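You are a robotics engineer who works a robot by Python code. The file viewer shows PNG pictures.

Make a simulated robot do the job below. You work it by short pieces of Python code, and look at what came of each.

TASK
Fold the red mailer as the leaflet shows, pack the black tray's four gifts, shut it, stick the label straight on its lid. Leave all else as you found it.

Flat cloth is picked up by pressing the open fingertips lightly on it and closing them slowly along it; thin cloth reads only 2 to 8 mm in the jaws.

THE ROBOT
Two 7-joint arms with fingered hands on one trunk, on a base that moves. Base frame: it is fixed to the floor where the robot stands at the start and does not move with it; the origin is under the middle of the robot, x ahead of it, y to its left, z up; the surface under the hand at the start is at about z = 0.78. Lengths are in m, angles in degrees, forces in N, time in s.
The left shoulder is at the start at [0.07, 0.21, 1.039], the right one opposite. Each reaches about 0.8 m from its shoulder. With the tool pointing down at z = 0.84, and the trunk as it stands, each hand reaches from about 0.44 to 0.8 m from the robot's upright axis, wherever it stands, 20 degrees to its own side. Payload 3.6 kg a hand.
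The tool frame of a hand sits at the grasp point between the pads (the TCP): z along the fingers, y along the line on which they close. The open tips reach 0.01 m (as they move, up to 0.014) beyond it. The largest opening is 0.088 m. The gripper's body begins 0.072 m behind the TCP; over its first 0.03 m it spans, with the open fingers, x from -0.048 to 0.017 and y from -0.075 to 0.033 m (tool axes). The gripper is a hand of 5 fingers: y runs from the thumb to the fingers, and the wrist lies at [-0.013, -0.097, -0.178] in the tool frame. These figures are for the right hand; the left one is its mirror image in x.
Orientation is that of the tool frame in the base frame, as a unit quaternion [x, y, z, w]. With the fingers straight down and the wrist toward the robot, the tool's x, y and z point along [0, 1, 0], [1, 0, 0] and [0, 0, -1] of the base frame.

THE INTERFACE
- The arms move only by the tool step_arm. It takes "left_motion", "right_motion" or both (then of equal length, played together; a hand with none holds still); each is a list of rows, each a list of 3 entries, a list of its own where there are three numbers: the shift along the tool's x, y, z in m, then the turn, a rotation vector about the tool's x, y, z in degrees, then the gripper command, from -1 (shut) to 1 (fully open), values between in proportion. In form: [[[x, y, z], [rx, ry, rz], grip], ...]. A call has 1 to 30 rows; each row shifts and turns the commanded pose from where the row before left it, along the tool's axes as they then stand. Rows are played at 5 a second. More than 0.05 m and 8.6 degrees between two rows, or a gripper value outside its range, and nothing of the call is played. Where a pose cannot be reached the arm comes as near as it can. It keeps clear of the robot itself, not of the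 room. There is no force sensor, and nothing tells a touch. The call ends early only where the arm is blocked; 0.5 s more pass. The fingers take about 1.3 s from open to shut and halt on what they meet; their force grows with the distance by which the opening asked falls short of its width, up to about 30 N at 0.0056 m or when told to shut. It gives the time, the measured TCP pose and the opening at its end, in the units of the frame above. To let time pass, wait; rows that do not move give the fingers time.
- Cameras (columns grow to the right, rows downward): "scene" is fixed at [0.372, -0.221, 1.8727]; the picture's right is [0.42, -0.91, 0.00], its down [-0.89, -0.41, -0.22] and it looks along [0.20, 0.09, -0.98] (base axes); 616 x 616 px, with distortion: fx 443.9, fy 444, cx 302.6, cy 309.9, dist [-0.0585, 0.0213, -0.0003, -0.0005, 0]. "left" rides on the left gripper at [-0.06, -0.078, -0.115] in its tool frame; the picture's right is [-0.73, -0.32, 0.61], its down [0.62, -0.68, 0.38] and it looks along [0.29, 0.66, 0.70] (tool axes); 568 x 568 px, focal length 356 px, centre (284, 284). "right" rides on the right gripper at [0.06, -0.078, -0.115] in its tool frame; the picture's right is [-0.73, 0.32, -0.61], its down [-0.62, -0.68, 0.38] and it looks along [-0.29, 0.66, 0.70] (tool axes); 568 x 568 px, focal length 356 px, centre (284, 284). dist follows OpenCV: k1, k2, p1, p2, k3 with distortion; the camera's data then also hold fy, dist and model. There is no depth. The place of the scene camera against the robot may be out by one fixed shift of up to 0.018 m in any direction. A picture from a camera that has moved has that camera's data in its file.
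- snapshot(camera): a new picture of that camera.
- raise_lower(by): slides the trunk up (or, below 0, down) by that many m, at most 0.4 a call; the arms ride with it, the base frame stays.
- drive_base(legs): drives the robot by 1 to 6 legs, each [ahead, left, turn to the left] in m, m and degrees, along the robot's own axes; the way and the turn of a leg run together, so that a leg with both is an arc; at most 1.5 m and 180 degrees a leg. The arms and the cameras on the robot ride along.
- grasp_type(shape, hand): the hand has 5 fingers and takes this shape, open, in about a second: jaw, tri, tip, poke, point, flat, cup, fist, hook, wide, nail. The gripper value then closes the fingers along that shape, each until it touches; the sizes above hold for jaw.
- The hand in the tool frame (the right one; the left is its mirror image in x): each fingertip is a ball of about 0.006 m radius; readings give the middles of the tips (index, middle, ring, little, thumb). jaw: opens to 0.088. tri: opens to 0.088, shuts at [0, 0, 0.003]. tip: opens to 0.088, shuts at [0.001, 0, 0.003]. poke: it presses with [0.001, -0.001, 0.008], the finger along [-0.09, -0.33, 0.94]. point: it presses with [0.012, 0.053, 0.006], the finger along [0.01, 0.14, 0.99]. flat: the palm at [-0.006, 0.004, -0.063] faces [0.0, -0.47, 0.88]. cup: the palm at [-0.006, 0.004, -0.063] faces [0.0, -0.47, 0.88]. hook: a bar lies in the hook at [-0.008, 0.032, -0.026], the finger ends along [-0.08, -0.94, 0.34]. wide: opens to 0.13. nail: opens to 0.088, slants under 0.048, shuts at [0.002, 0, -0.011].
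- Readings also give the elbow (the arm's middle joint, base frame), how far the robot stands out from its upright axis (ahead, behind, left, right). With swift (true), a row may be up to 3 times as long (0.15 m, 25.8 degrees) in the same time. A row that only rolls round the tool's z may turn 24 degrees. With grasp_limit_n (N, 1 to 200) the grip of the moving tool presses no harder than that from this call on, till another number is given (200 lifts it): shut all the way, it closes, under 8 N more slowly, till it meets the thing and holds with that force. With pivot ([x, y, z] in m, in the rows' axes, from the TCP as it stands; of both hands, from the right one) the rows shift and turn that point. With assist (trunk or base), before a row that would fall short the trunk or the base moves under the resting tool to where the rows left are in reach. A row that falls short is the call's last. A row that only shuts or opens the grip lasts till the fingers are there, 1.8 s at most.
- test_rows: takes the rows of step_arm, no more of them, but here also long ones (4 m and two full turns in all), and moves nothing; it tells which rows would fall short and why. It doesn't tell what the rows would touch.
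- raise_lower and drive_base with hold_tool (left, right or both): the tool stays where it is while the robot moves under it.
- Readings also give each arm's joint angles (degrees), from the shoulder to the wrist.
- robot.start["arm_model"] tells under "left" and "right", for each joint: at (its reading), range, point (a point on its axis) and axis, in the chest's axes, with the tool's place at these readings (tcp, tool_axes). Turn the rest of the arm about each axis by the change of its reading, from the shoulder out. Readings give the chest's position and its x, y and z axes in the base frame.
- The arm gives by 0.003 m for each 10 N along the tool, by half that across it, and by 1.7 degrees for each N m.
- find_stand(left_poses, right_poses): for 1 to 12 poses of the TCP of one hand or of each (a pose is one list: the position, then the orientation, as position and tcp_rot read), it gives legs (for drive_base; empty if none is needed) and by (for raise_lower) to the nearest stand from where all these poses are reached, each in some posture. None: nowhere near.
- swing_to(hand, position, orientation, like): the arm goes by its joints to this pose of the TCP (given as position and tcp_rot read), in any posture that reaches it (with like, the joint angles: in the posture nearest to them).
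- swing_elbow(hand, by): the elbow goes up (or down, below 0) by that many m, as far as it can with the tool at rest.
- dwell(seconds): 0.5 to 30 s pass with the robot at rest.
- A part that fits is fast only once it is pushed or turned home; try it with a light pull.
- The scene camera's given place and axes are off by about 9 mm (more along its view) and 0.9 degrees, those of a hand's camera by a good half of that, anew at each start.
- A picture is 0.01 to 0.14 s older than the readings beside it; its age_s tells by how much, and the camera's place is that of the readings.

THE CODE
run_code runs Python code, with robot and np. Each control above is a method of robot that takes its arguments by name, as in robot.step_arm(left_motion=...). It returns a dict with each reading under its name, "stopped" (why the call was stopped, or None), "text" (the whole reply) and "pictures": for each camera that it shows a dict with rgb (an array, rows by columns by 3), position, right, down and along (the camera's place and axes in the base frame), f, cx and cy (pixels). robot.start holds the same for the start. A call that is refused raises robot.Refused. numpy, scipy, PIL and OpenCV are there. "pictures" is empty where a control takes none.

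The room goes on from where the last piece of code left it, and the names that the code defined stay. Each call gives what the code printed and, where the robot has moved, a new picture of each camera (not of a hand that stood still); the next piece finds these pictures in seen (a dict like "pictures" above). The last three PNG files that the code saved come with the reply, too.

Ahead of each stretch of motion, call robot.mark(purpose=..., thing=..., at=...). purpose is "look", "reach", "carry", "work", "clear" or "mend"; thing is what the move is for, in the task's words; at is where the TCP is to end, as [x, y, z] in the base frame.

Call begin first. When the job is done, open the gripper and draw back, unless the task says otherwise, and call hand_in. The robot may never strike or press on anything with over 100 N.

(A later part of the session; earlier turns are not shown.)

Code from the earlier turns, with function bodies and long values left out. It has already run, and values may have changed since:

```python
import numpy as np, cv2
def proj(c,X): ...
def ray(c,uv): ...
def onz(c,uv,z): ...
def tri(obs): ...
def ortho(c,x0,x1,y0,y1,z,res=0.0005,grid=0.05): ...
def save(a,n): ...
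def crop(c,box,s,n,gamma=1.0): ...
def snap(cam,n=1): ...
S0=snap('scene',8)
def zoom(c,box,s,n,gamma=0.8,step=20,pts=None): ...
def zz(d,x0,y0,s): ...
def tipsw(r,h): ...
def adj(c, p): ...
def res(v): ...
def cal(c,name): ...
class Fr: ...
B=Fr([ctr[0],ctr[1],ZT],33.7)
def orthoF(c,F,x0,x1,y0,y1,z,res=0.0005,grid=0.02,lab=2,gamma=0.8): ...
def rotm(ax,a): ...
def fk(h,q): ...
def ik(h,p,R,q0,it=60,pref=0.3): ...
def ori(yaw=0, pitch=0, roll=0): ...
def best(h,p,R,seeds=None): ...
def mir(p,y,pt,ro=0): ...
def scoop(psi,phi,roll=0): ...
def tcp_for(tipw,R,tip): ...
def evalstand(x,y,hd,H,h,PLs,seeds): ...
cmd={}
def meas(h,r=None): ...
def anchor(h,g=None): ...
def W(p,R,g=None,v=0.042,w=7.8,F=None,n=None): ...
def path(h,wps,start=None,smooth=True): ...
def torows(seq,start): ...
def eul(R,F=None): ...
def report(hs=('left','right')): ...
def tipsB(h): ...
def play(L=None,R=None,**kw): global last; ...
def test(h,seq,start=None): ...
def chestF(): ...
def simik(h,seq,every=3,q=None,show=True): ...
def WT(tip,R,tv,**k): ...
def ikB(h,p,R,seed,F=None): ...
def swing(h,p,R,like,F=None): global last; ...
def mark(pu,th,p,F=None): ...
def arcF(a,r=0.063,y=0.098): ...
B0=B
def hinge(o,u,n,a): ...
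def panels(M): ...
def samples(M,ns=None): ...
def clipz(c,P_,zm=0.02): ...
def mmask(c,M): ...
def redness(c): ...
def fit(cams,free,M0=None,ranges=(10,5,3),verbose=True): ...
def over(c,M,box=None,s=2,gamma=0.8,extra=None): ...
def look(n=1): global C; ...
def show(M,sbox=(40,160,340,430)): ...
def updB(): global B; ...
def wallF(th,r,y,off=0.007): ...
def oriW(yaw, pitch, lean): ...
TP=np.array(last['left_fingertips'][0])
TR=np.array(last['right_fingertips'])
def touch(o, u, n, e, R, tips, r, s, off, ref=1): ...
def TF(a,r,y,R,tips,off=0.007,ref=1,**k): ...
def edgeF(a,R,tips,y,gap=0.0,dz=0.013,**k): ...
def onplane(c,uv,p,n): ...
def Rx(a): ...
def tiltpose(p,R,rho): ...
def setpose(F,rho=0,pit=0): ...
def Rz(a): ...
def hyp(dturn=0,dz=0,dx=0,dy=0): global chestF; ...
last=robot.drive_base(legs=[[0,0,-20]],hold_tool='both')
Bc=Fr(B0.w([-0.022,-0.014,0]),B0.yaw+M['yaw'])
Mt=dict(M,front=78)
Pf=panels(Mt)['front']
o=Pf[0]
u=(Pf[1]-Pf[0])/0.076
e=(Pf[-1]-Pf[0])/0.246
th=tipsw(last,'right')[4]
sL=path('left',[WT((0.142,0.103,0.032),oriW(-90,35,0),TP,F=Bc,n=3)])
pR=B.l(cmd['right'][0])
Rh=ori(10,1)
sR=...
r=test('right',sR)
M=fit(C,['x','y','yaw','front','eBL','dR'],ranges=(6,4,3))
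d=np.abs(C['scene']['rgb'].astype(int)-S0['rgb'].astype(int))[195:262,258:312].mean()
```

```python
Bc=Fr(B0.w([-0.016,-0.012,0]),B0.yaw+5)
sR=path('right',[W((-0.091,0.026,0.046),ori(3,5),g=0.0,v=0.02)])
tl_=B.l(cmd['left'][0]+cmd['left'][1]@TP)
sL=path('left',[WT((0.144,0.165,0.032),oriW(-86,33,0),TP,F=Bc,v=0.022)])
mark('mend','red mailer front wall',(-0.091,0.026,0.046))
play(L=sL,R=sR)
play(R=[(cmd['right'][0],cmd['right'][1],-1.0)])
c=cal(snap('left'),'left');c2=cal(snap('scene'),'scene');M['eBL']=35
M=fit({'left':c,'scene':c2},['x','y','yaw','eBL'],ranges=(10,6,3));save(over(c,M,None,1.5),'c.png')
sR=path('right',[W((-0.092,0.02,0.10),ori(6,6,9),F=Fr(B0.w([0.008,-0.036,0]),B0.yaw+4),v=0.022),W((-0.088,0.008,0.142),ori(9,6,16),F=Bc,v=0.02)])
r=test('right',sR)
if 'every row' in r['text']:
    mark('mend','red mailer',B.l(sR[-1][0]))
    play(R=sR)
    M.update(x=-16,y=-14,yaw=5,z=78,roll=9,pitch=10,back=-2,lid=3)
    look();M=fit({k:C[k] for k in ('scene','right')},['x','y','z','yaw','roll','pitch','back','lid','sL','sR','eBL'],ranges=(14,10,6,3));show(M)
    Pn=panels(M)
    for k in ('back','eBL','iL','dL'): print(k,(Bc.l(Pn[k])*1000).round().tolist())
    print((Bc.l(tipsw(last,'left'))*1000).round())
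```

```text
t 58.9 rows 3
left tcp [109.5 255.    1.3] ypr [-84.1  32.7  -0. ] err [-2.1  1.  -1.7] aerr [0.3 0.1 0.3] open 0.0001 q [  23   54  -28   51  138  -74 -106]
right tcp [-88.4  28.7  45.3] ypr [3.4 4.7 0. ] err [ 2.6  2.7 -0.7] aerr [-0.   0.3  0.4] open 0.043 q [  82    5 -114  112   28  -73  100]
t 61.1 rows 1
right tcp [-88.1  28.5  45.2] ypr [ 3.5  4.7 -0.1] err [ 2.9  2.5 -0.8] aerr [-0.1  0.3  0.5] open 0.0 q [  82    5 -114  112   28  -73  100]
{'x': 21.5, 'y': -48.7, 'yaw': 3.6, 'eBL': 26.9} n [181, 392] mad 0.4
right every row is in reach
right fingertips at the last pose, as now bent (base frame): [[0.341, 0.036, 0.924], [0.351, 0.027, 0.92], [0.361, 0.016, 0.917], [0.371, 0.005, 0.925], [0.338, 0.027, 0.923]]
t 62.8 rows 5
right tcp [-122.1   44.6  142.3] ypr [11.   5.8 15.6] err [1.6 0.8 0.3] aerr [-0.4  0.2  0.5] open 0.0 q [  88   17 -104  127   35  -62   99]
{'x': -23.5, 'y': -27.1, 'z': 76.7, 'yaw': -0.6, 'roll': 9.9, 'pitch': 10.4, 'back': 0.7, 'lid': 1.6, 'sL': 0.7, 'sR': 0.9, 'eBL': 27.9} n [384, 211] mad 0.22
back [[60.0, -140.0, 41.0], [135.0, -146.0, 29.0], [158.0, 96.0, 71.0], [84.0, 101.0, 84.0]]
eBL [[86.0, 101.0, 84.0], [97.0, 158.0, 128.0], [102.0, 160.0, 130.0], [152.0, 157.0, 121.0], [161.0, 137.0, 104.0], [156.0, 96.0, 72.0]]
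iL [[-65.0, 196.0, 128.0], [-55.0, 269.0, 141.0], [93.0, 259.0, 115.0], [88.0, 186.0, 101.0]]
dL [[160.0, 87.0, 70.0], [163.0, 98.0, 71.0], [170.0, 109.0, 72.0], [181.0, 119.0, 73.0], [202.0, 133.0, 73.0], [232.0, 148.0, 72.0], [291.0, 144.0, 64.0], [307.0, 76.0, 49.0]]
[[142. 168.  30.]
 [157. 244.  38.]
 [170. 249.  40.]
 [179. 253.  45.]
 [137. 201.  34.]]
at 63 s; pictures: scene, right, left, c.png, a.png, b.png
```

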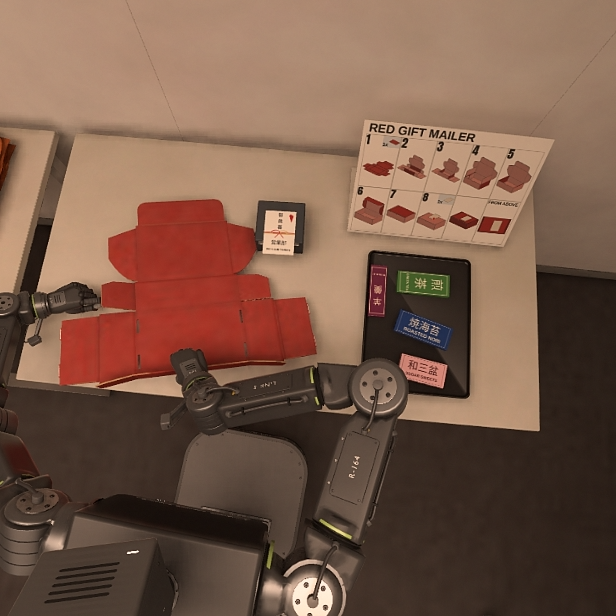

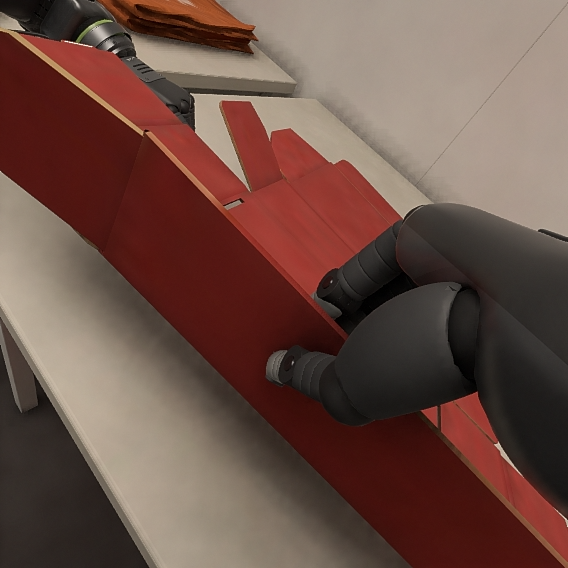

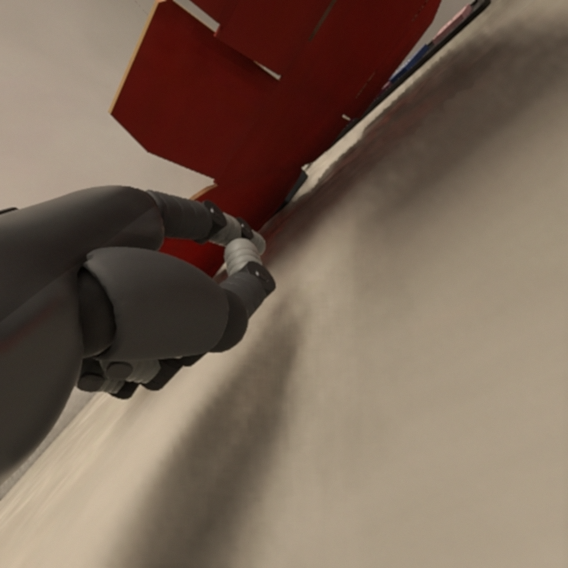

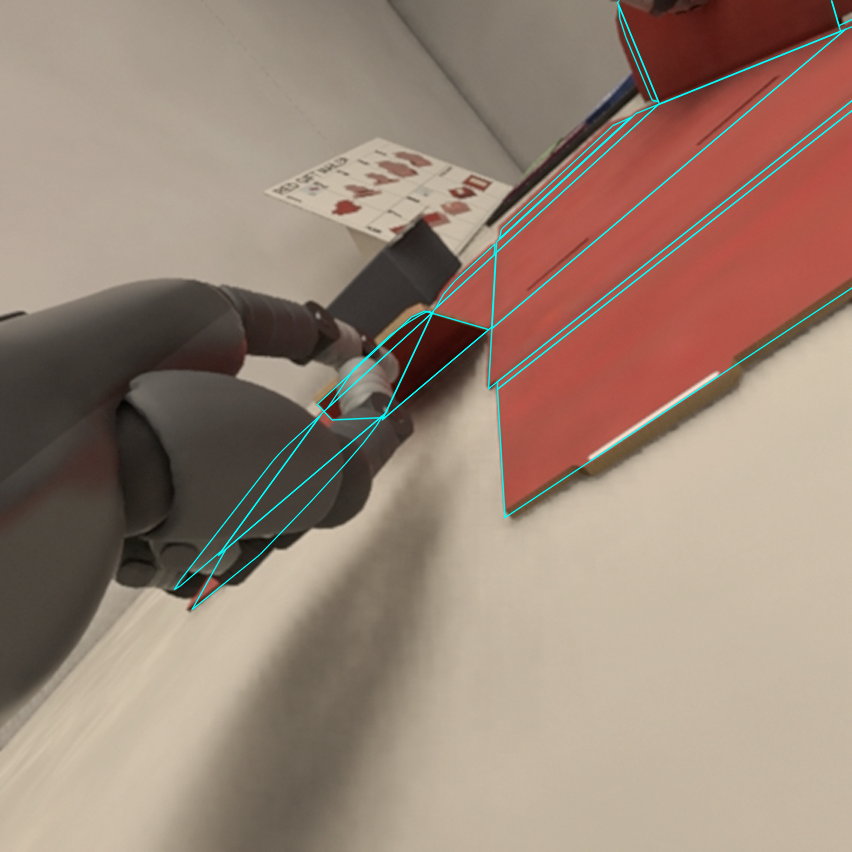

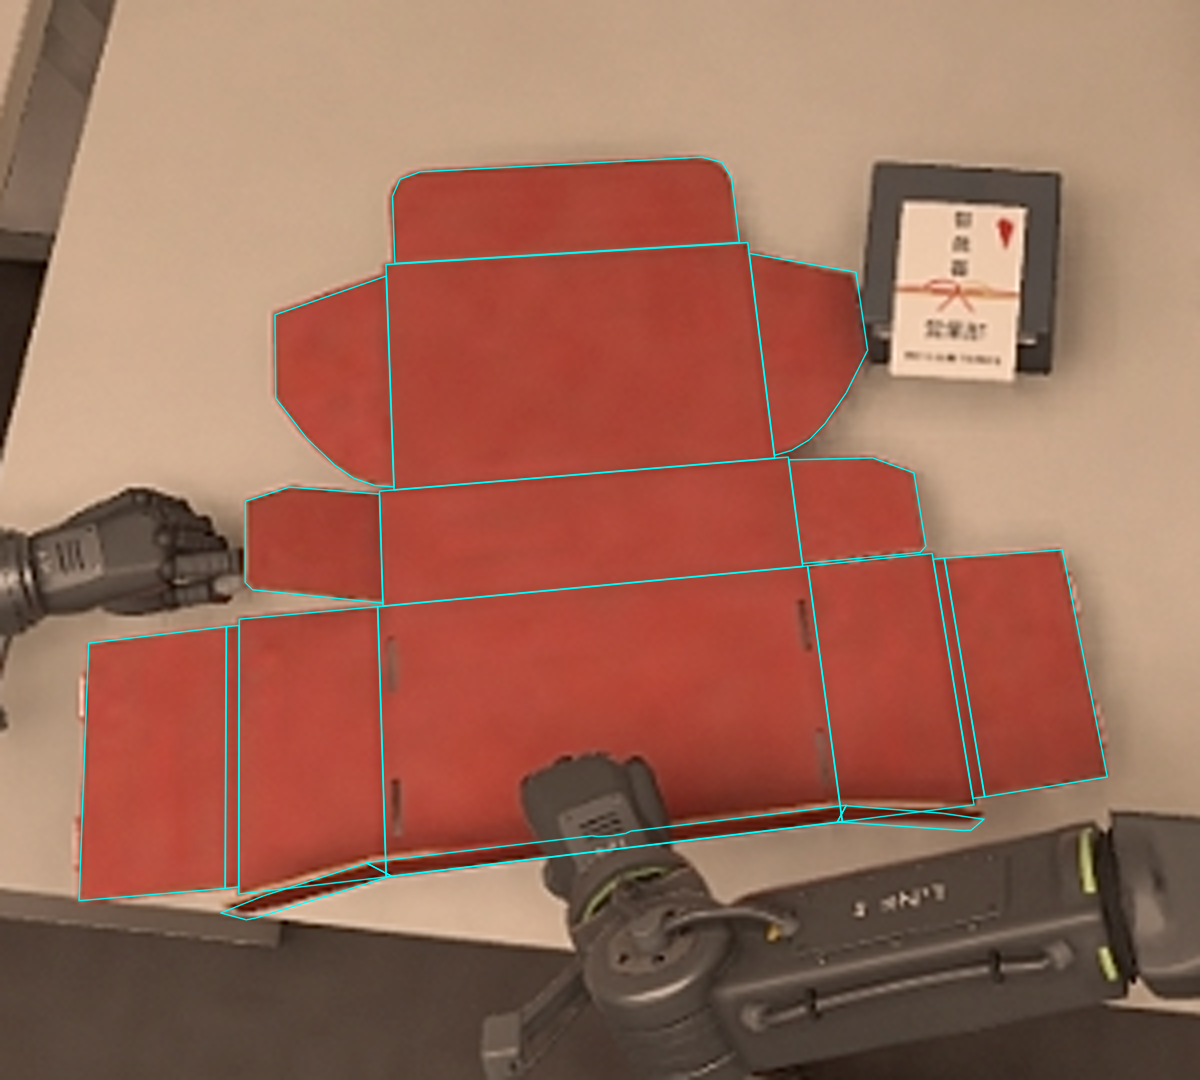

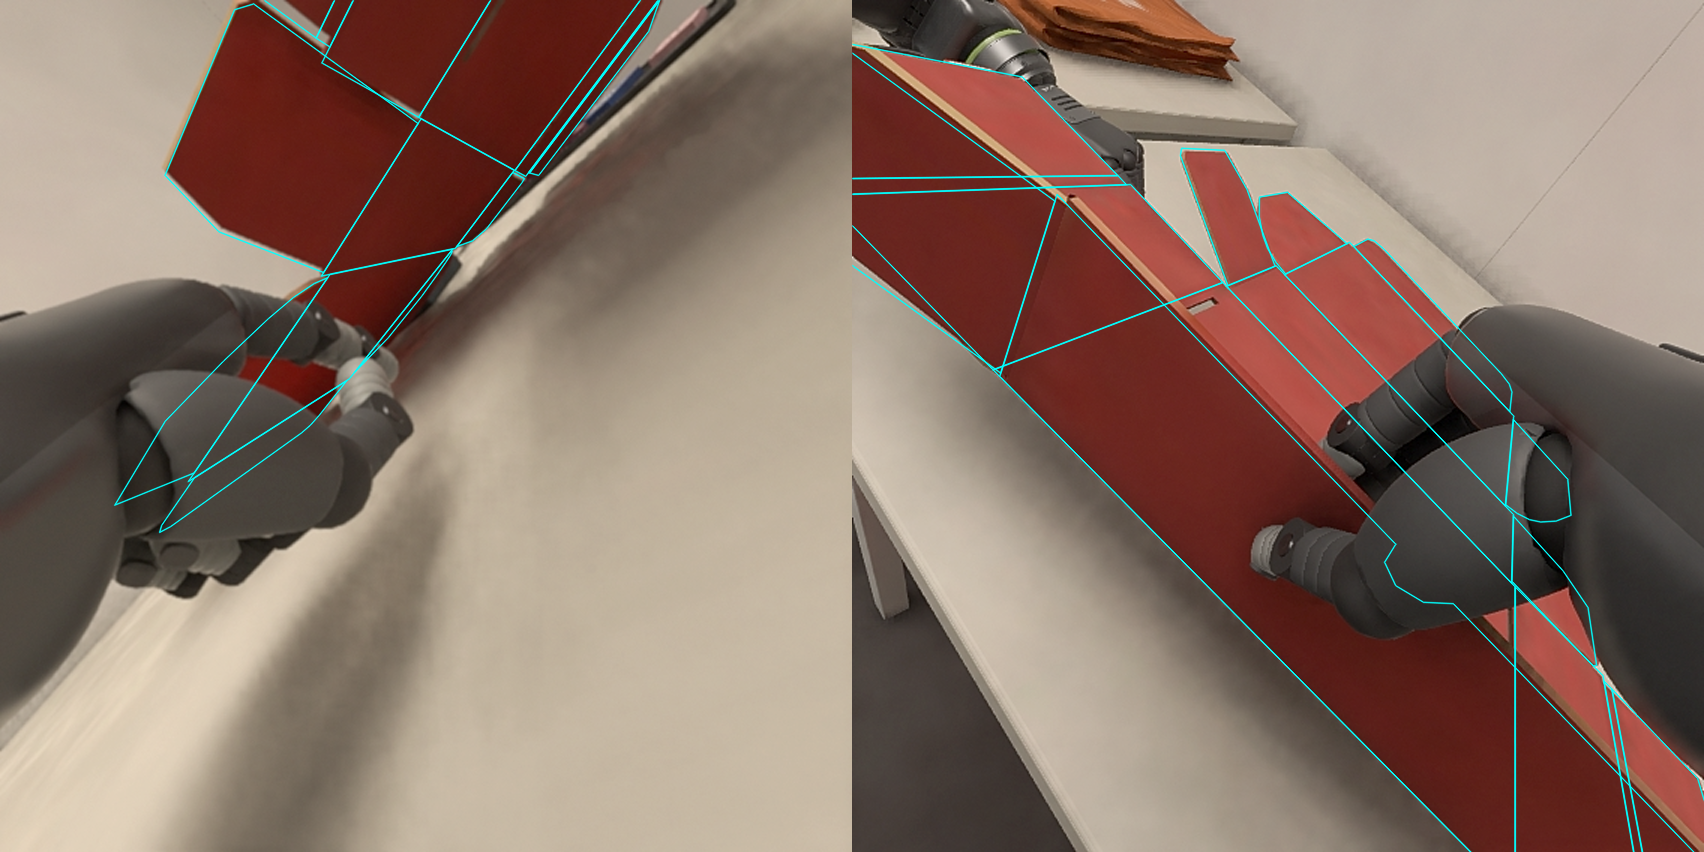

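```python
Bc=Fr(B0.w([-0.024,-0.020,0]),B0.yaw+0.0)
qL=np.array(last['left_joint angles'])
for nm,tip,R in [('in',(0.143,0.10,0.038),oriW(-90,41,0)),('in',(0.143,0.10,0.034),oriW(-88,38,0)),('in',(0.143,0.10,0.030),oriW(-88,34,0)),('mid',(0.09,0.10,0.064),oriW(-92,33,10)),('end',(0.032,0.10,0.046),oriW(-93,25,40))]:
    print(nm,ikB('left',np.array(tip)-R@TP,R,qL,Bc))
qR=np.array(last['right_joint angles'])
for nm,p,R in [('down',(-0.10,0.026,0.05),ori(7,10,2)),('hold',(-0.09,0.02,0.008),ori(7,-5))]:
    print(nm,ikB('right',p,R,qR,Bc))
print(Bc.l(cmd['right'][0]))
```

```text
in (array([  44.678 ,   42.2915,  -57.2223,   30.2355,  153.9149,  -81.    , -116.967 ]), np.float64(6.6), np.float64(2.0), 0, array([-112.,  346.,  216.]))
in (array([  35.0957,   41.895 ,  -32.595 ,   40.1695,  132.7073,  -79.6114, -108.1787]), np.float64(0.0), np.float64(0.0), 1, array([-133.,  360.,  197.]))
in (array([  34.2663,   43.8142,  -33.4009,   44.9286,  130.1462,  -76.3623, -104.8952]), np.float64(0.0), np.float64(0.0), 5, array([-136.,  370.,  200.]))
mid (array([  15.8275,   52.0774,  -19.2464,   74.3056,  126.5021,  -68.375 , -102.4036]), np.float64(0.0), np.float64(0.0), 13, array([-188.,  430.,  197.]))
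end (array([ -16.5194,   48.9759,    5.1207,  104.5862,  110.1864,  -48.9095, -117.2004]), np.float64(0.0), np.float64(0.0), 32, array([-290.,  469.,  179.]))
down (array([  88.279 ,   -5.5931, -123.978 ,  119.4734,   23.521 ,  -79.5626,  121.5008]), np.float64(0.0), np.float64(0.0), 1, array([-216., -212.,  353.]))
hold (array([  80.2322,   -1.7241, -117.7768,  107.8321,   36.8759,  -70.8521,  101.901 ]), np.float64(0.0), np.float64(0.0), 10, array([-226., -228.,  314.]))
[-0.0804  0.0083  0.142 ]
at 63 s; pictures: none, as the robot has not moved
```

```python
sL=path('left',[WT((0.144,0.135,0.033),oriW(-87,36,0),TP,F=Bc,v=0.025),WT((0.144,0.096,0.033),oriW(-88,37,0),TP,F=Bc,v=0.018)])
sR=path('right',[W((-0.088,0.016,0.10),ori(12,7,10),F=Bc,v=0.022),W((-0.099,0.025,0.047),ori(9,9,2),F=Bc,v=0.018)])
sR=[tuple(cmd['right'])]*(len(sL)-1)+sR
r=test('right',sR);r2=test('left',sL)
if 'every row' in r['text'] and 'every row' in r2['text']:
    mark('mend','red mailer back wall',B.l(sL[-1][0]))
    play(L=sL,R=sR)
    M.update(z=18,roll=2,pitch=-10,x=-26,y=-24,back=5,lid=-6,sR=0,sL=0,front=80,eBL=32)
    look();M=fit({k:C[k] for k in ('scene','right')},['x','y','z','yaw','roll','pitch','back','lid','eBL'],ranges=(14,10,6,3));show(M);updB();print(tipsB('left'),tipsB('right'))
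```

```text
right every row is in reach
right fingertips at the last pose, as now bent (base frame): [[0.319, 0.041, 0.827], [0.326, 0.029, 0.827], [0.333, 0.016, 0.83], [0.342, 0.007, 0.839], [0.313, 0.032, 0.828]]
left every row is in reach
left fingertips at the last pose, as now bent (base frame): [[0.48, 0.228, 0.814], [0.451, 0.301, 0.817], [0.459, 0.312, 0.819], [0.466, 0.321, 0.823], [0.457, 0.255, 0.816]]
t 65.5 rows 10
left tcp [117.8 164.8  -1.8] ypr [-91.2  36.8  -0.2] err [-1.   3.4 -2.7] aerr [0.2 0.2 0.2] open 0.0807 q [  34   43  -33   44  133  -78 -107]
right tcp [-139.8   62.6   49.5] ypr [6.1 9.2 2.2] err [1.5 1.  2.5] aerr [ 0.2 -0.1  0.5] open 0.0 q [  79    1 -117  120   19  -81  108]
{'x': -28.3, 'y': -21.6, 'z': 19.3, 'yaw': -0.1, 'roll': 2.9, 'pitch': -12.5, 'back': -3.1, 'lid': -4.1, 'eBL': 37.1} n [260, 134] mad 0.34
[[147.8 103.3  28.9]
 [164.5 178.7  32.5]
 [177.6 183.5  34.6]
 [187.3 187.3  39.2]
 [143.2 136.7  31.7]] [[ -91.2   33.6   47.2]
 [ -89.6   16.7   46.9]
 [ -91.3    3.5   48.4]
 [ -88.5   -7.7   58. ]
 [-100.7   26.8   46.2]]
at 66 s; pictures: scene, right, left, a.png, b.png
```

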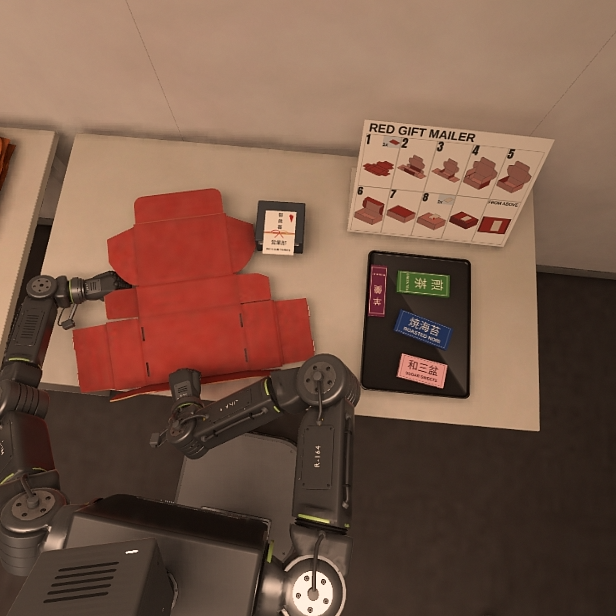

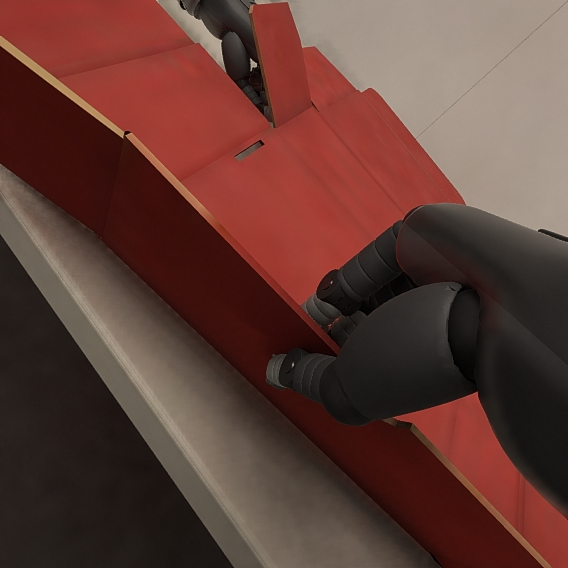

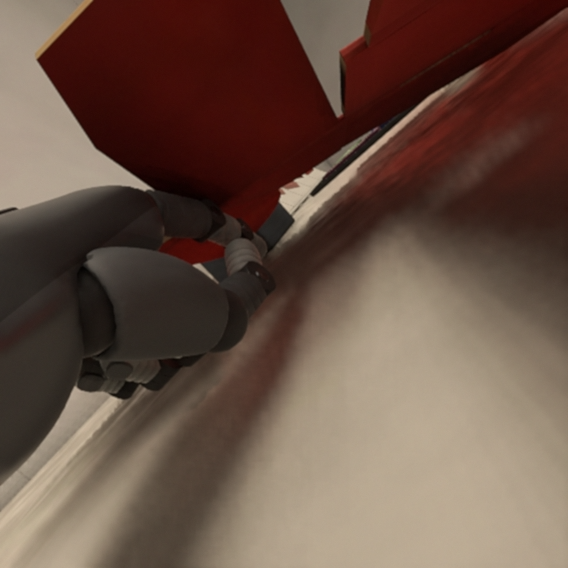

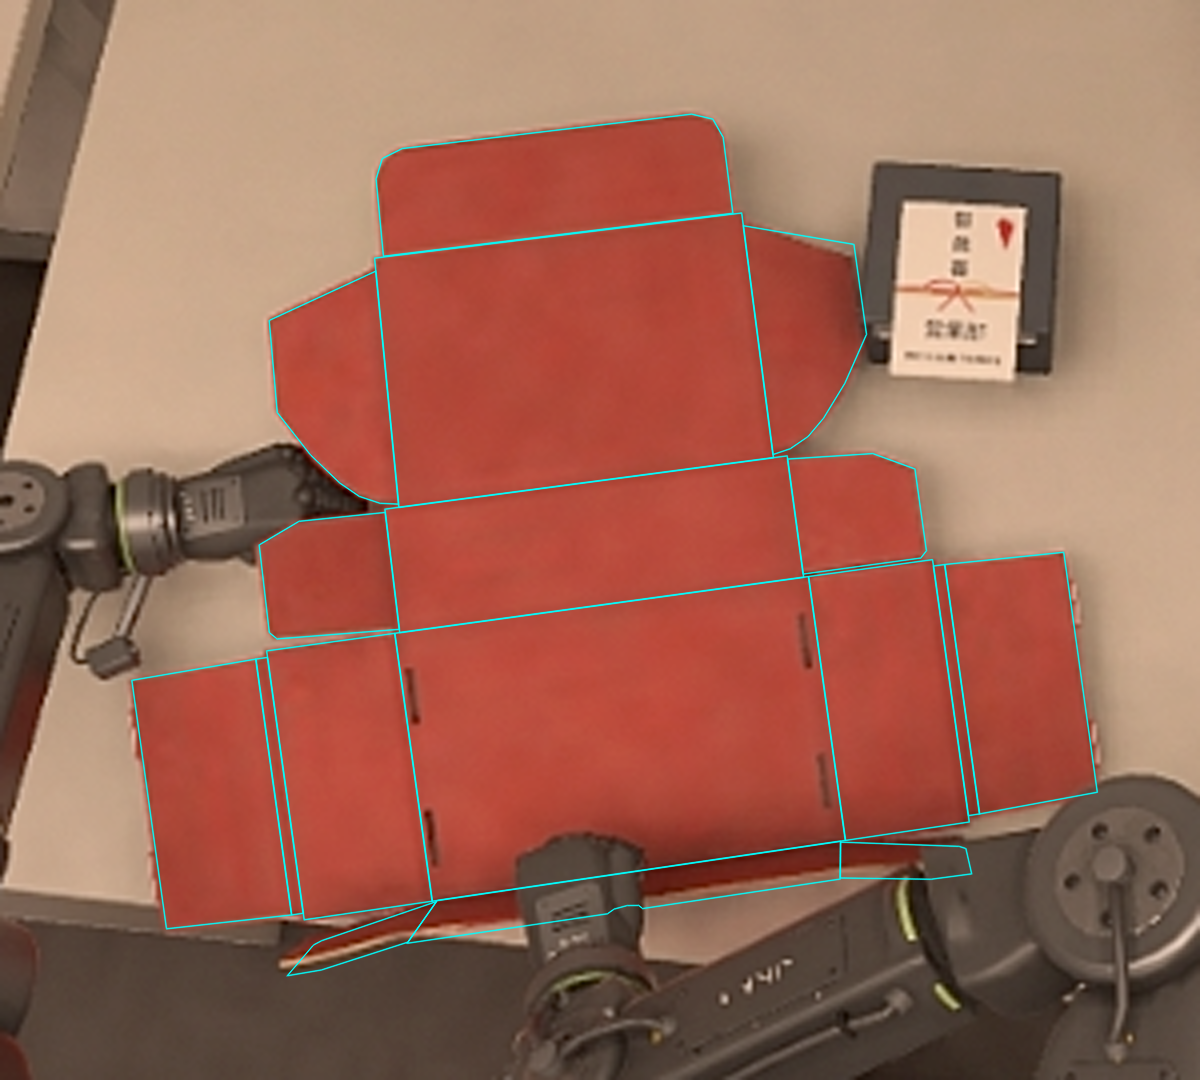

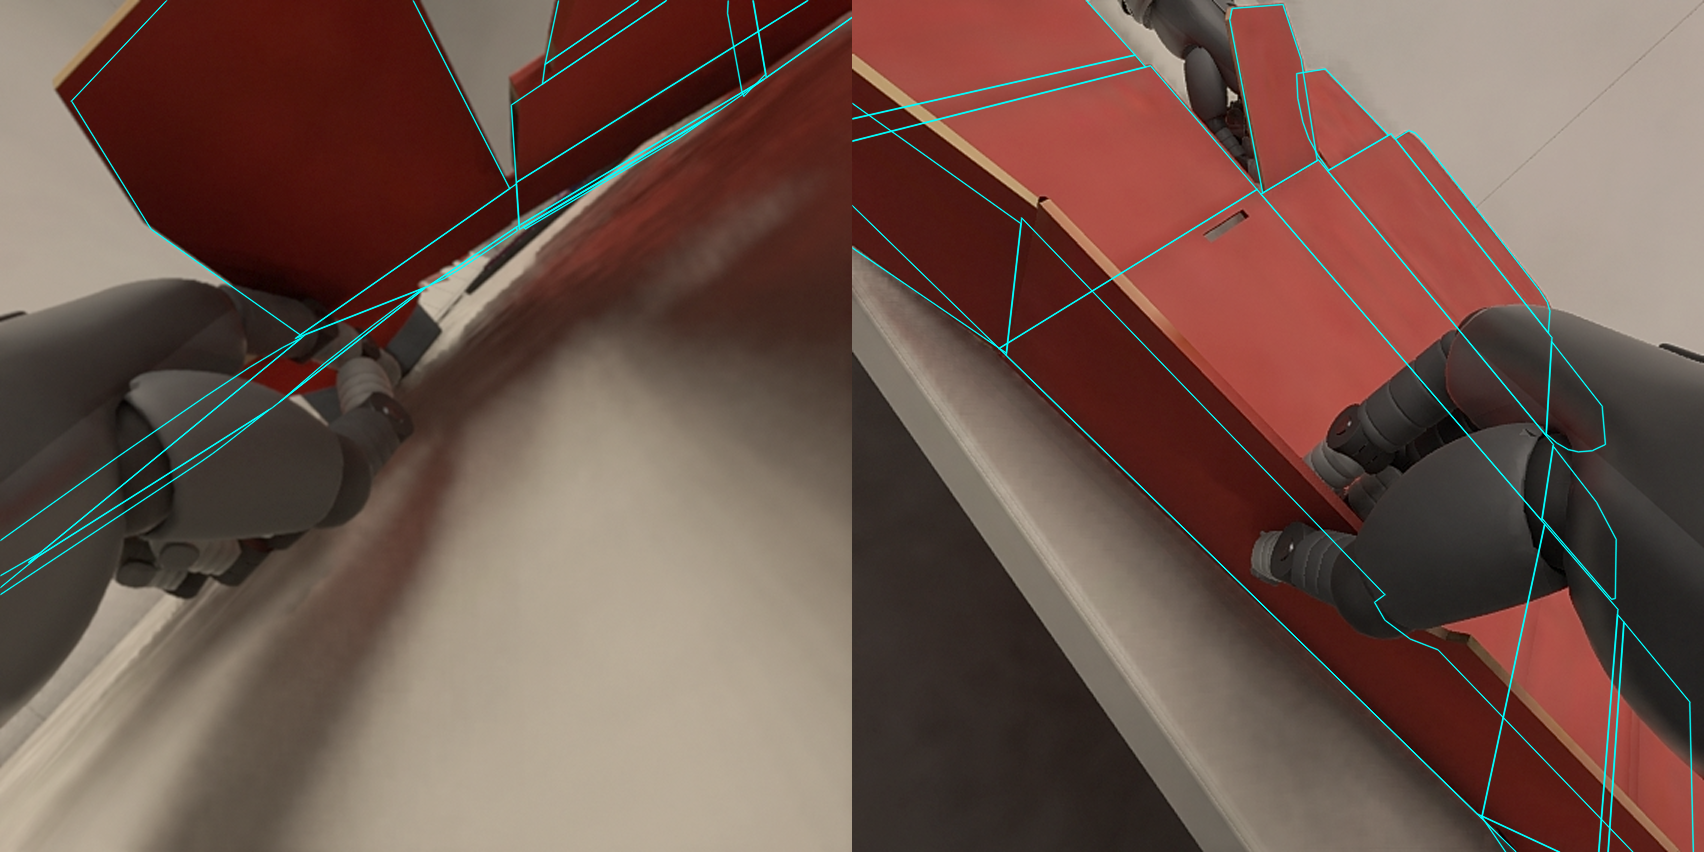

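```python
pR=B.l(cmd['right'][0]);print(pR)
Rh=ori(7,-6)
sR=path('right',[W(pR+[0.001,0,-0.004],ori(8,6,1),g=-0.1,n=2),W((-0.091,0.023,0.032),ori(7,-2),g=0.8,n=3),W((-0.087,0.022,0.0055),Rh,g=0.8,v=0.007)])
tl_=B.l(cmd['left'][0]+cmd['left'][1]@TP);print(tl_)
sL=[tuple(cmd['left'])]*5+path('left',[WT((0.139,0.099,0.034),oriW(-89,36,0),TP,n=4)])
r=test('right',sR)
if 'every row' in r['text']:
    mark('work','red mailer base',B.l(sR[-1][0]))
    play(L=sL,R=sR)
    M.update(z=0,roll=0,pitch=0,back=36,lid=-6,sR=0,sL=0,front=79,eBL=32)
    look();M=fit({k:C[k] for k in ('scene','right')},['x','y','yaw','back','lid','eBL'],ranges=(14,10,6,3));show(M);updB();print(tipsB('left'),tipsB('right'))
```

```text
[-0.0948  0.0265  0.047 ]
[0.1482 0.0977 0.033 ]
right every row is in reach
right fingertips at the last pose, as now bent (base frame): [[0.326, 0.04, 0.784], [0.335, 0.027, 0.785], [0.342, 0.015, 0.789], [0.352, 0.008, 0.798], [0.322, 0.031, 0.787]]
t 68.0 rows 9
left tcp [147.  144.4   2.5] ypr [-88.4  36.   -0.6] err [-3.5  1.1 -0.2] aerr [-0.   0.6  0.6] open 0.0807 q [  32   45  -33   49  133  -76 -104]
right tcp [-89.1  23.7  18.3] ypr [ 7.3 -3.9 -0. ] err [-2.1  1.7 12.8] aerr [ 0.2 -2.1  0.3] open 0.0766 q [  78    0 -114  110   35  -75  100]
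{'x': -20.9, 'y': -27.8, 'yaw': 0.5, 'back': 29.5, 'lid': 0.2, 'eBL': 20.1} n [157, 72] mad 0.58
[[132.3 108.5  30.5]
 [148.8 182.2  37.3]
 [162.  186.7  39.3]
 [171.8 190.2  43.9]
 [126.6 140.7  36. ]] [[ -55.6   39.5   10.6]
 [ -54.4   25.8   12.2]
 [ -47.4   13.5   15.2]
 [ -46.6    1.2   29.1]
 [-142.1   25.1   19. ]]
at 68 s; pictures: scene, right, left, a.png, b.png
```

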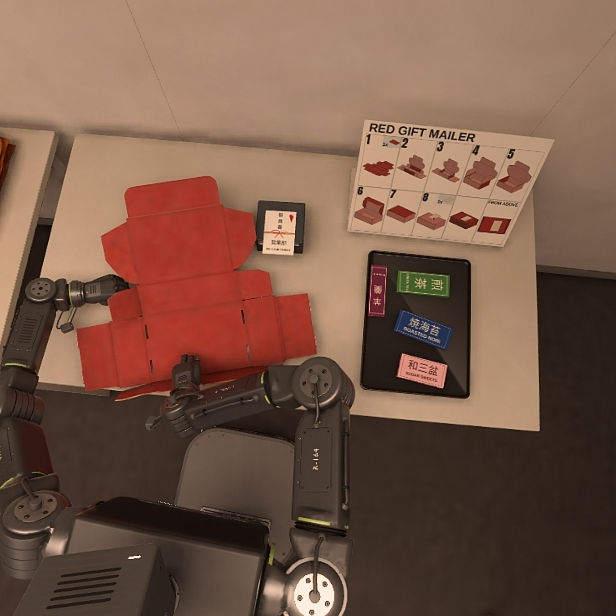

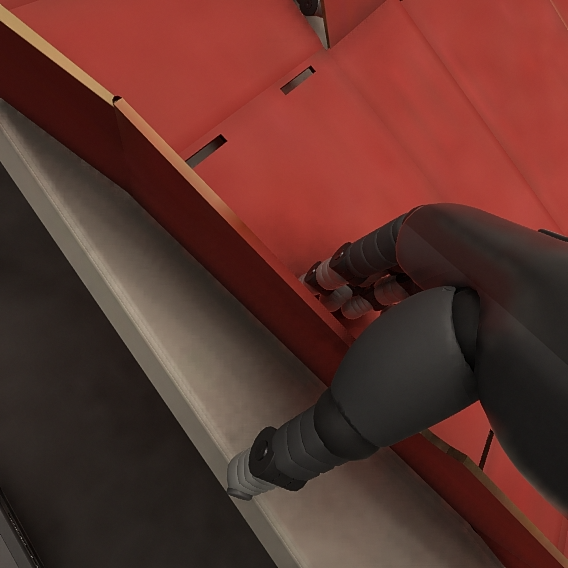

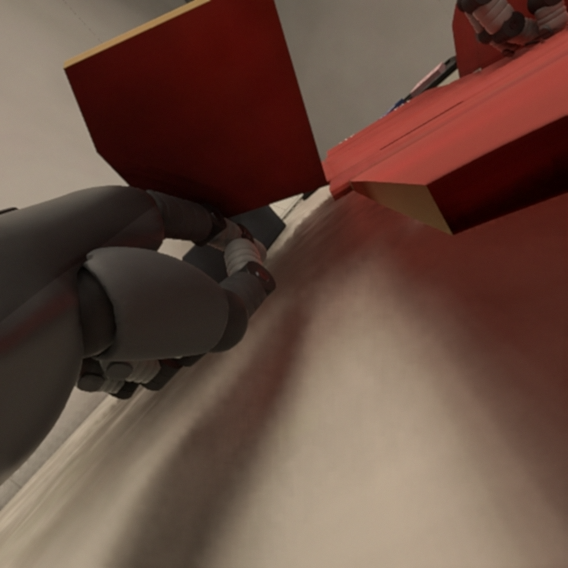

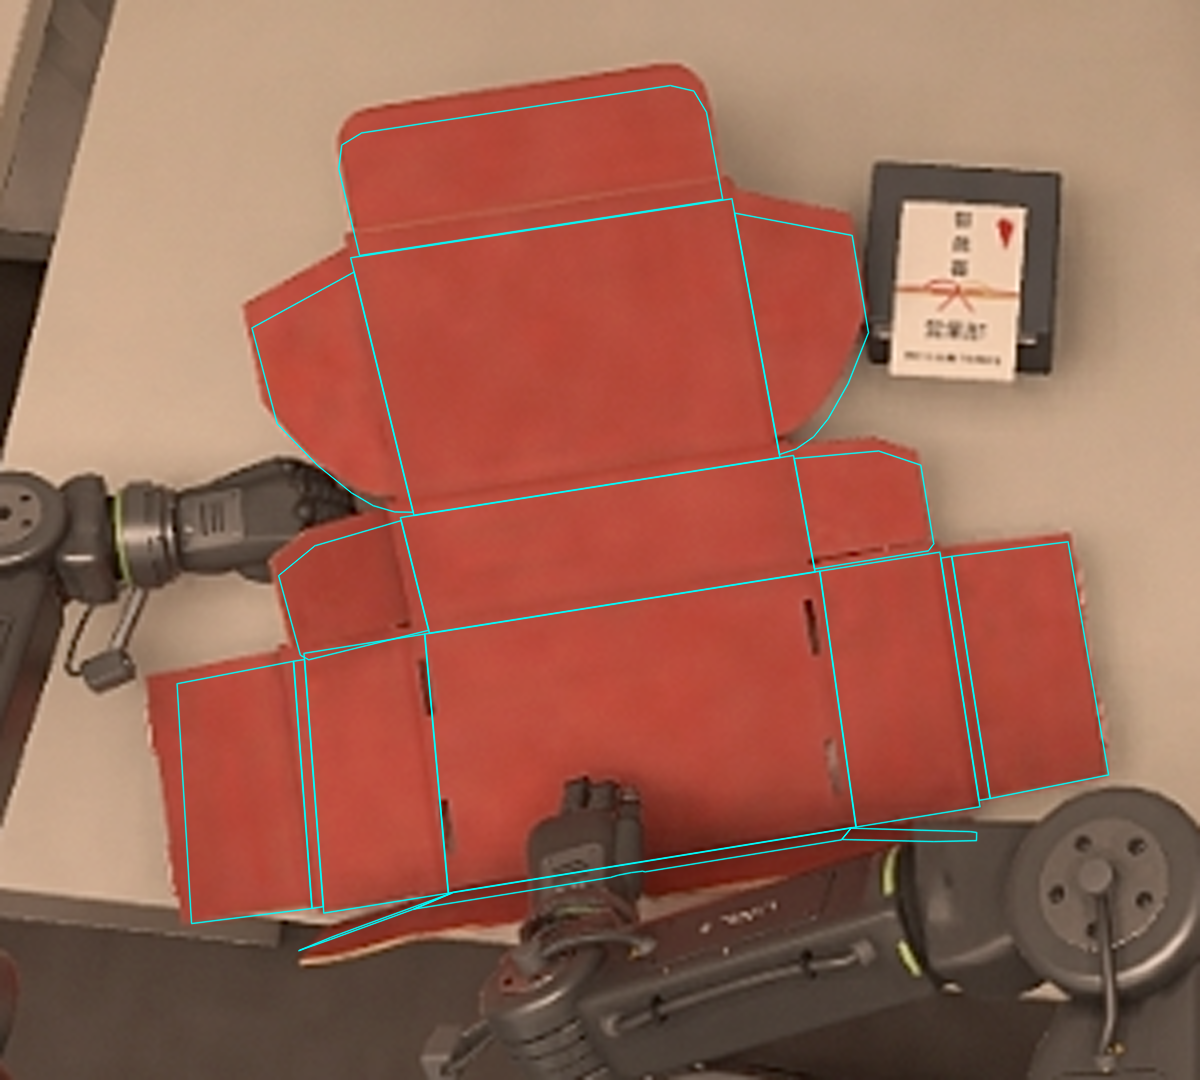

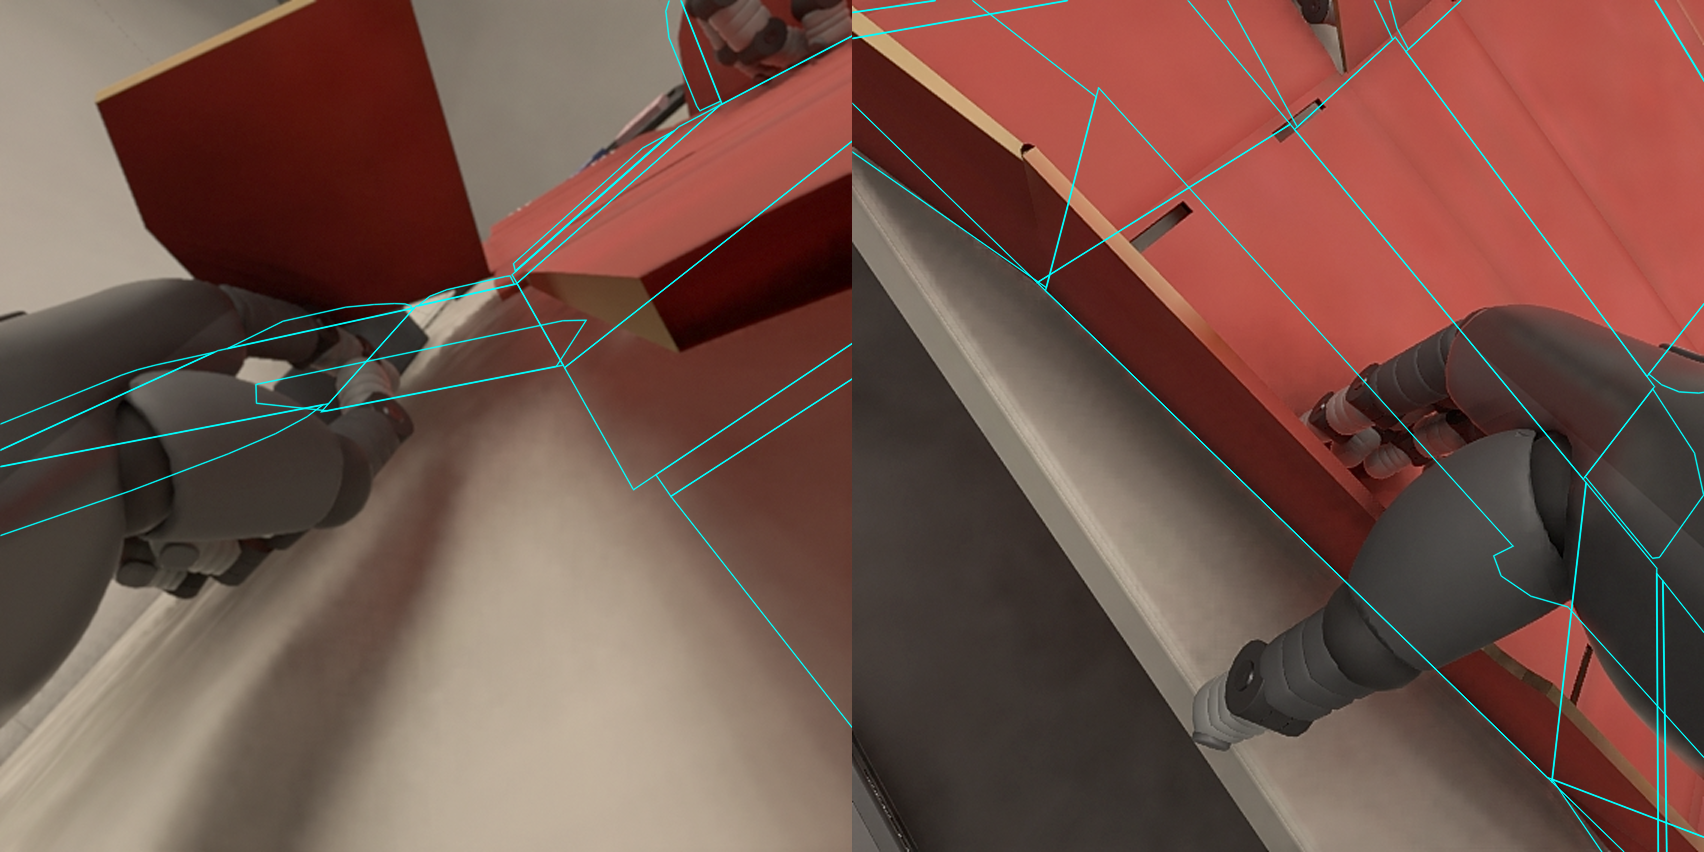

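```python
M.update(z=17,roll=1.5,pitch=-11,back=10,lid=-5,front=72,eBL=40,x=-22,y=-26)
M=fit({k:C[k] for k in ('scene','right')},['x','y','z','yaw','roll','pitch','back','lid','eBL','front'],ranges=(10,6,3));show(M);updB();print(tipsB('left'),tipsB('right'))
Pn=panels(M)
for k in ('front','back'): print(k,(B.l(Pn[k])*1000).round().tolist())
print(last['right_fingertips'])
```

```text
{'x': -24.4, 'y': -27.9, 'z': 23.5, 'yaw': 0.3, 'roll': 0.2, 'pitch': -17.1, 'back': -1.2, 'lid': 5.6, 'eBL': 50.7, 'front': 82.0} n [260, 71] mad 0.26
[[135.4 109.1  30.5]
 [151.6 182.9  37.3]
 [164.9 187.4  39.3]
 [174.6 191.   43.9]
 [129.6 141.3  36. ]] [[ -52.3   39.5   10.6]
 [ -51.    25.8   12.2]
 [ -44.    13.5   15.2]
 [ -43.2    1.2   29.1]
 [-138.7   24.8   19. ]]
front [[-78.0, -123.0, -1.0], [-111.0, -123.0, 68.0], [-111.0, -10.0, 69.0], [-108.0, -7.0, 62.0], [-106.0, -0.0, 60.0], [-108.0, 7.0, 62.0], [-111.0, 10.0, 69.0], [-111.0, 123.0, 69.0], [-78.0, 123.0, 0.0]]
back [[78.0, -123.0, 48.0], [151.0, -123.0, 68.0], [151.0, 123.0, 69.0], [78.0, 123.0, 49.0]]
[[0.0039, 0.0418, 0.0049], [-0.0098, 0.0413, 0.0033], [-0.0229, 0.0465, -0.0001], [-0.0352, 0.0449, -0.0139], [-0.0002, -0.0462, 0.0024]]
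at 68 s; pictures: a.png, b.png
```

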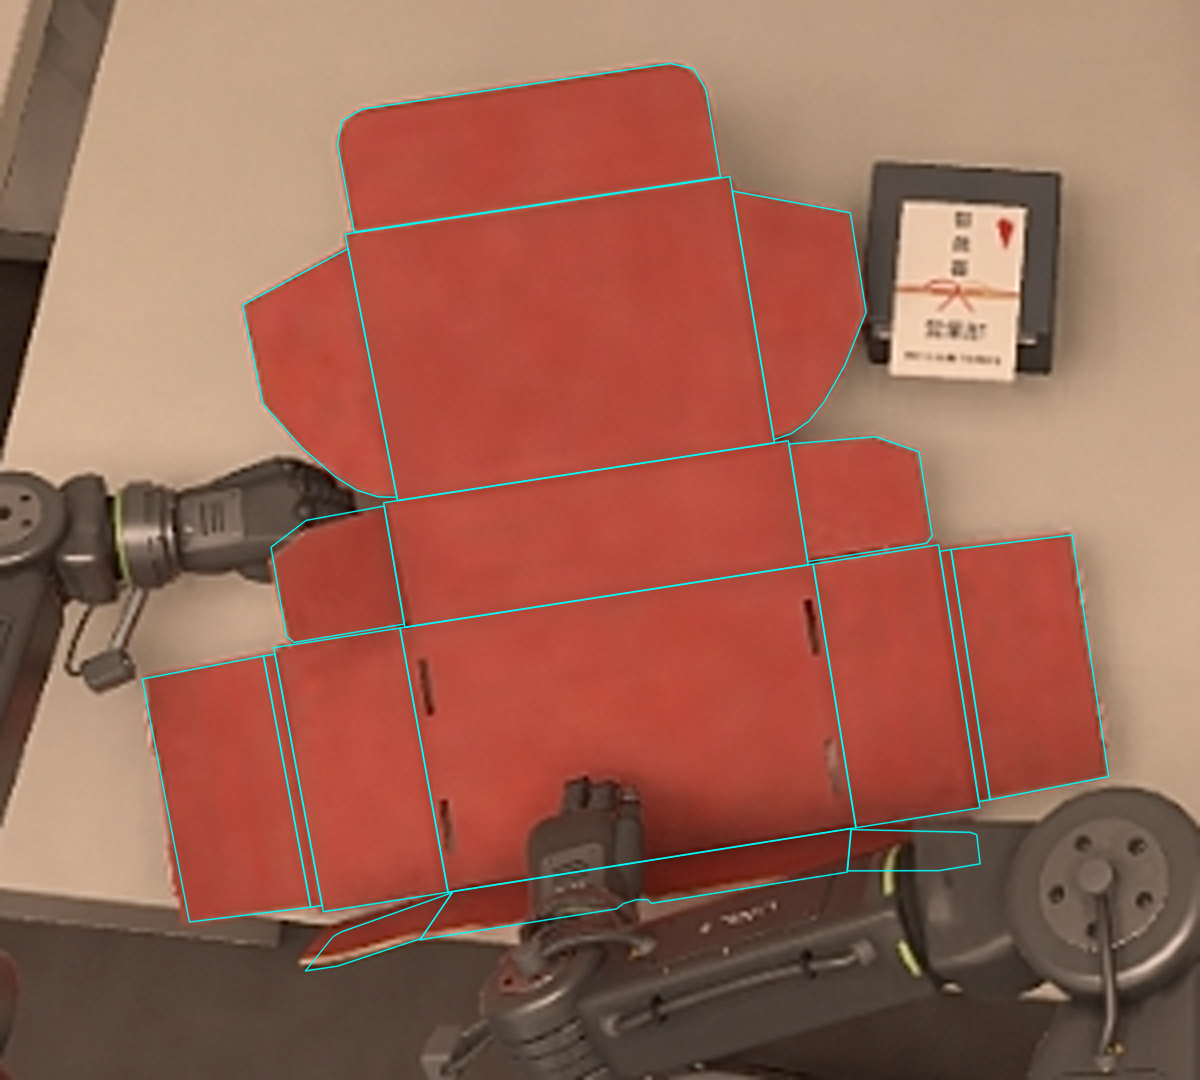

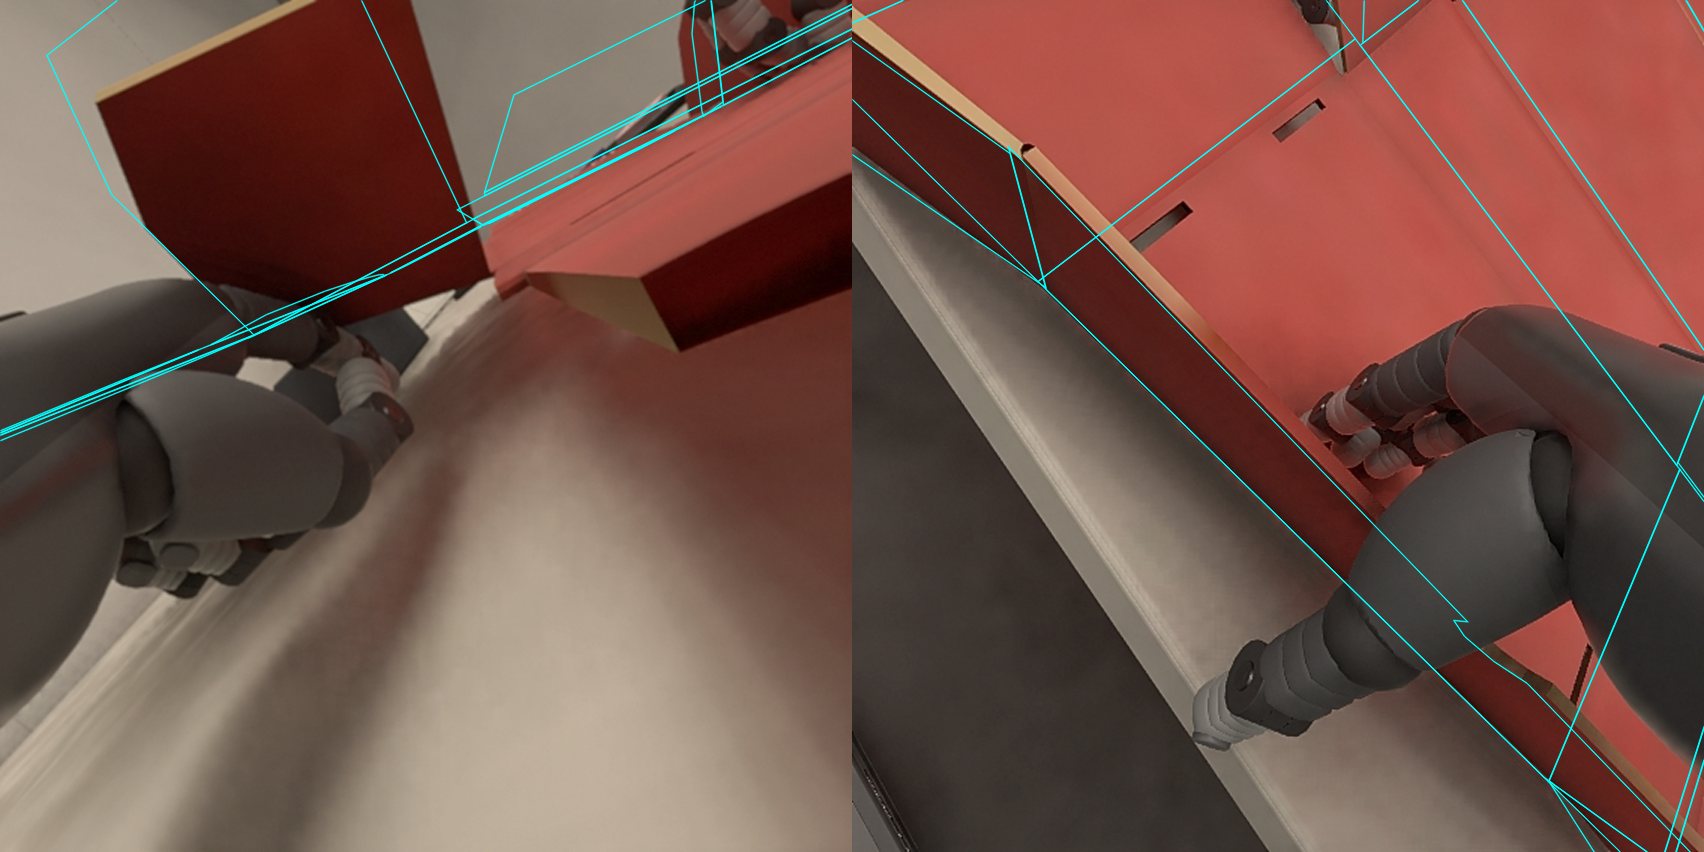

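```python
tl_=B.l(cmd['left'][0]+cmd['left'][1]@TP);print(tl_)
sL=path('left',[WT((0.139,0.094,0.032),oriW(-88,37,0),TP,n=2)])
pR=B.l(cmd['right'][0])
sR=[tuple(cmd['right'])]+path('right',[W(pR+[0,0,0.024],ori(7,-4),v=0.012),W((-0.094,0.02,0.106),ori(9,0),g=0.6,v=0.03)])
r=test('right',sR)
if 'every row' in r['text']:
    mark('mend','red mailer base',(-0.03,0.0,0.01))
    play(L=sL,R=sR)
    M.update(z=19,roll=2.5,pitch=-11,back=4,lid=-4,front=79,eBL=38)
    look();M=fit({k:C[k] for k in ('scene','right')},['x','y','z','yaw','roll','pitch','back','lid','eBL','front'],ranges=(10,6,3));show(M);updB();print(tipsB('left'),tipsB('right'))
    Pn=panels(M)
    for k in ('front','back'): print(k,(B.l(Pn[k])*1000).round().tolist())
```

```text
[0.1357 0.1046 0.034 ]
right every row is in reach
right fingertips at the last pose, as now bent (base frame): [[0.358, 0.057, 0.884], [0.368, 0.047, 0.886], [0.379, 0.041, 0.889], [0.388, 0.031, 0.903], [0.297, -0.006, 0.887]]
t 69.9 rows 6
left tcp [146.9 138.4   0.3] ypr [-87.5  36.8  -0.1] err [-2.9  0.5  0.4] aerr [0.2 0.1 0.5] open 0.0 q [  31   45  -34   50  135  -73 -105]
right tcp [-95.2  20.3 105.8] ypr [ 9.2 -0.3  0. ] err [-1.2  0.3 -0.2] aerr [-0.   0.3  0.2] open 0.0702 q [  96    1 -113  122   44  -74  106]
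{'x': -12.5, 'y': -33.3, 'z': 28.5, 'yaw': -4.2, 'roll': -0.1, 'pitch': -18.0, 'back': -7.0, 'lid': 2.9, 'eBL': 29.7, 'front': 78.7} n [277, 146] mad 0.28
[[117.2 110.1  32.9]
 [127.4 187.9  34.7]
 [140.1 193.7  36.8]
 [149.5 198.3  41.4]
 [109.7 144.3  33.8]] [[ -69.5   31.6  103. ]
 [ -66.7   17.7  102.7]
 [ -62.1    5.1  105.9]
 [ -58.9   -7.1  118.7]
 [-149.3    7.7  104.3]]
front [[-78.0, -123.0, 4.0], [-115.0, -123.0, 70.0], [-115.0, -10.0, 70.0], [-112.0, -7.0, 64.0], [-110.0, 0.0, 61.0], [-112.0, 7.0, 64.0], [-115.0, 10.0, 70.0], [-115.0, 123.0, 70.0], [-78.0, 123.0, 3.0]]
back [[78.0, -123.0, 54.0], [153.0, -123.0, 69.0], [153.0, 123.0, 69.0], [78.0, 123.0, 54.0]]
at 70 s; pictures: scene, right, left, a.png, b.png
```

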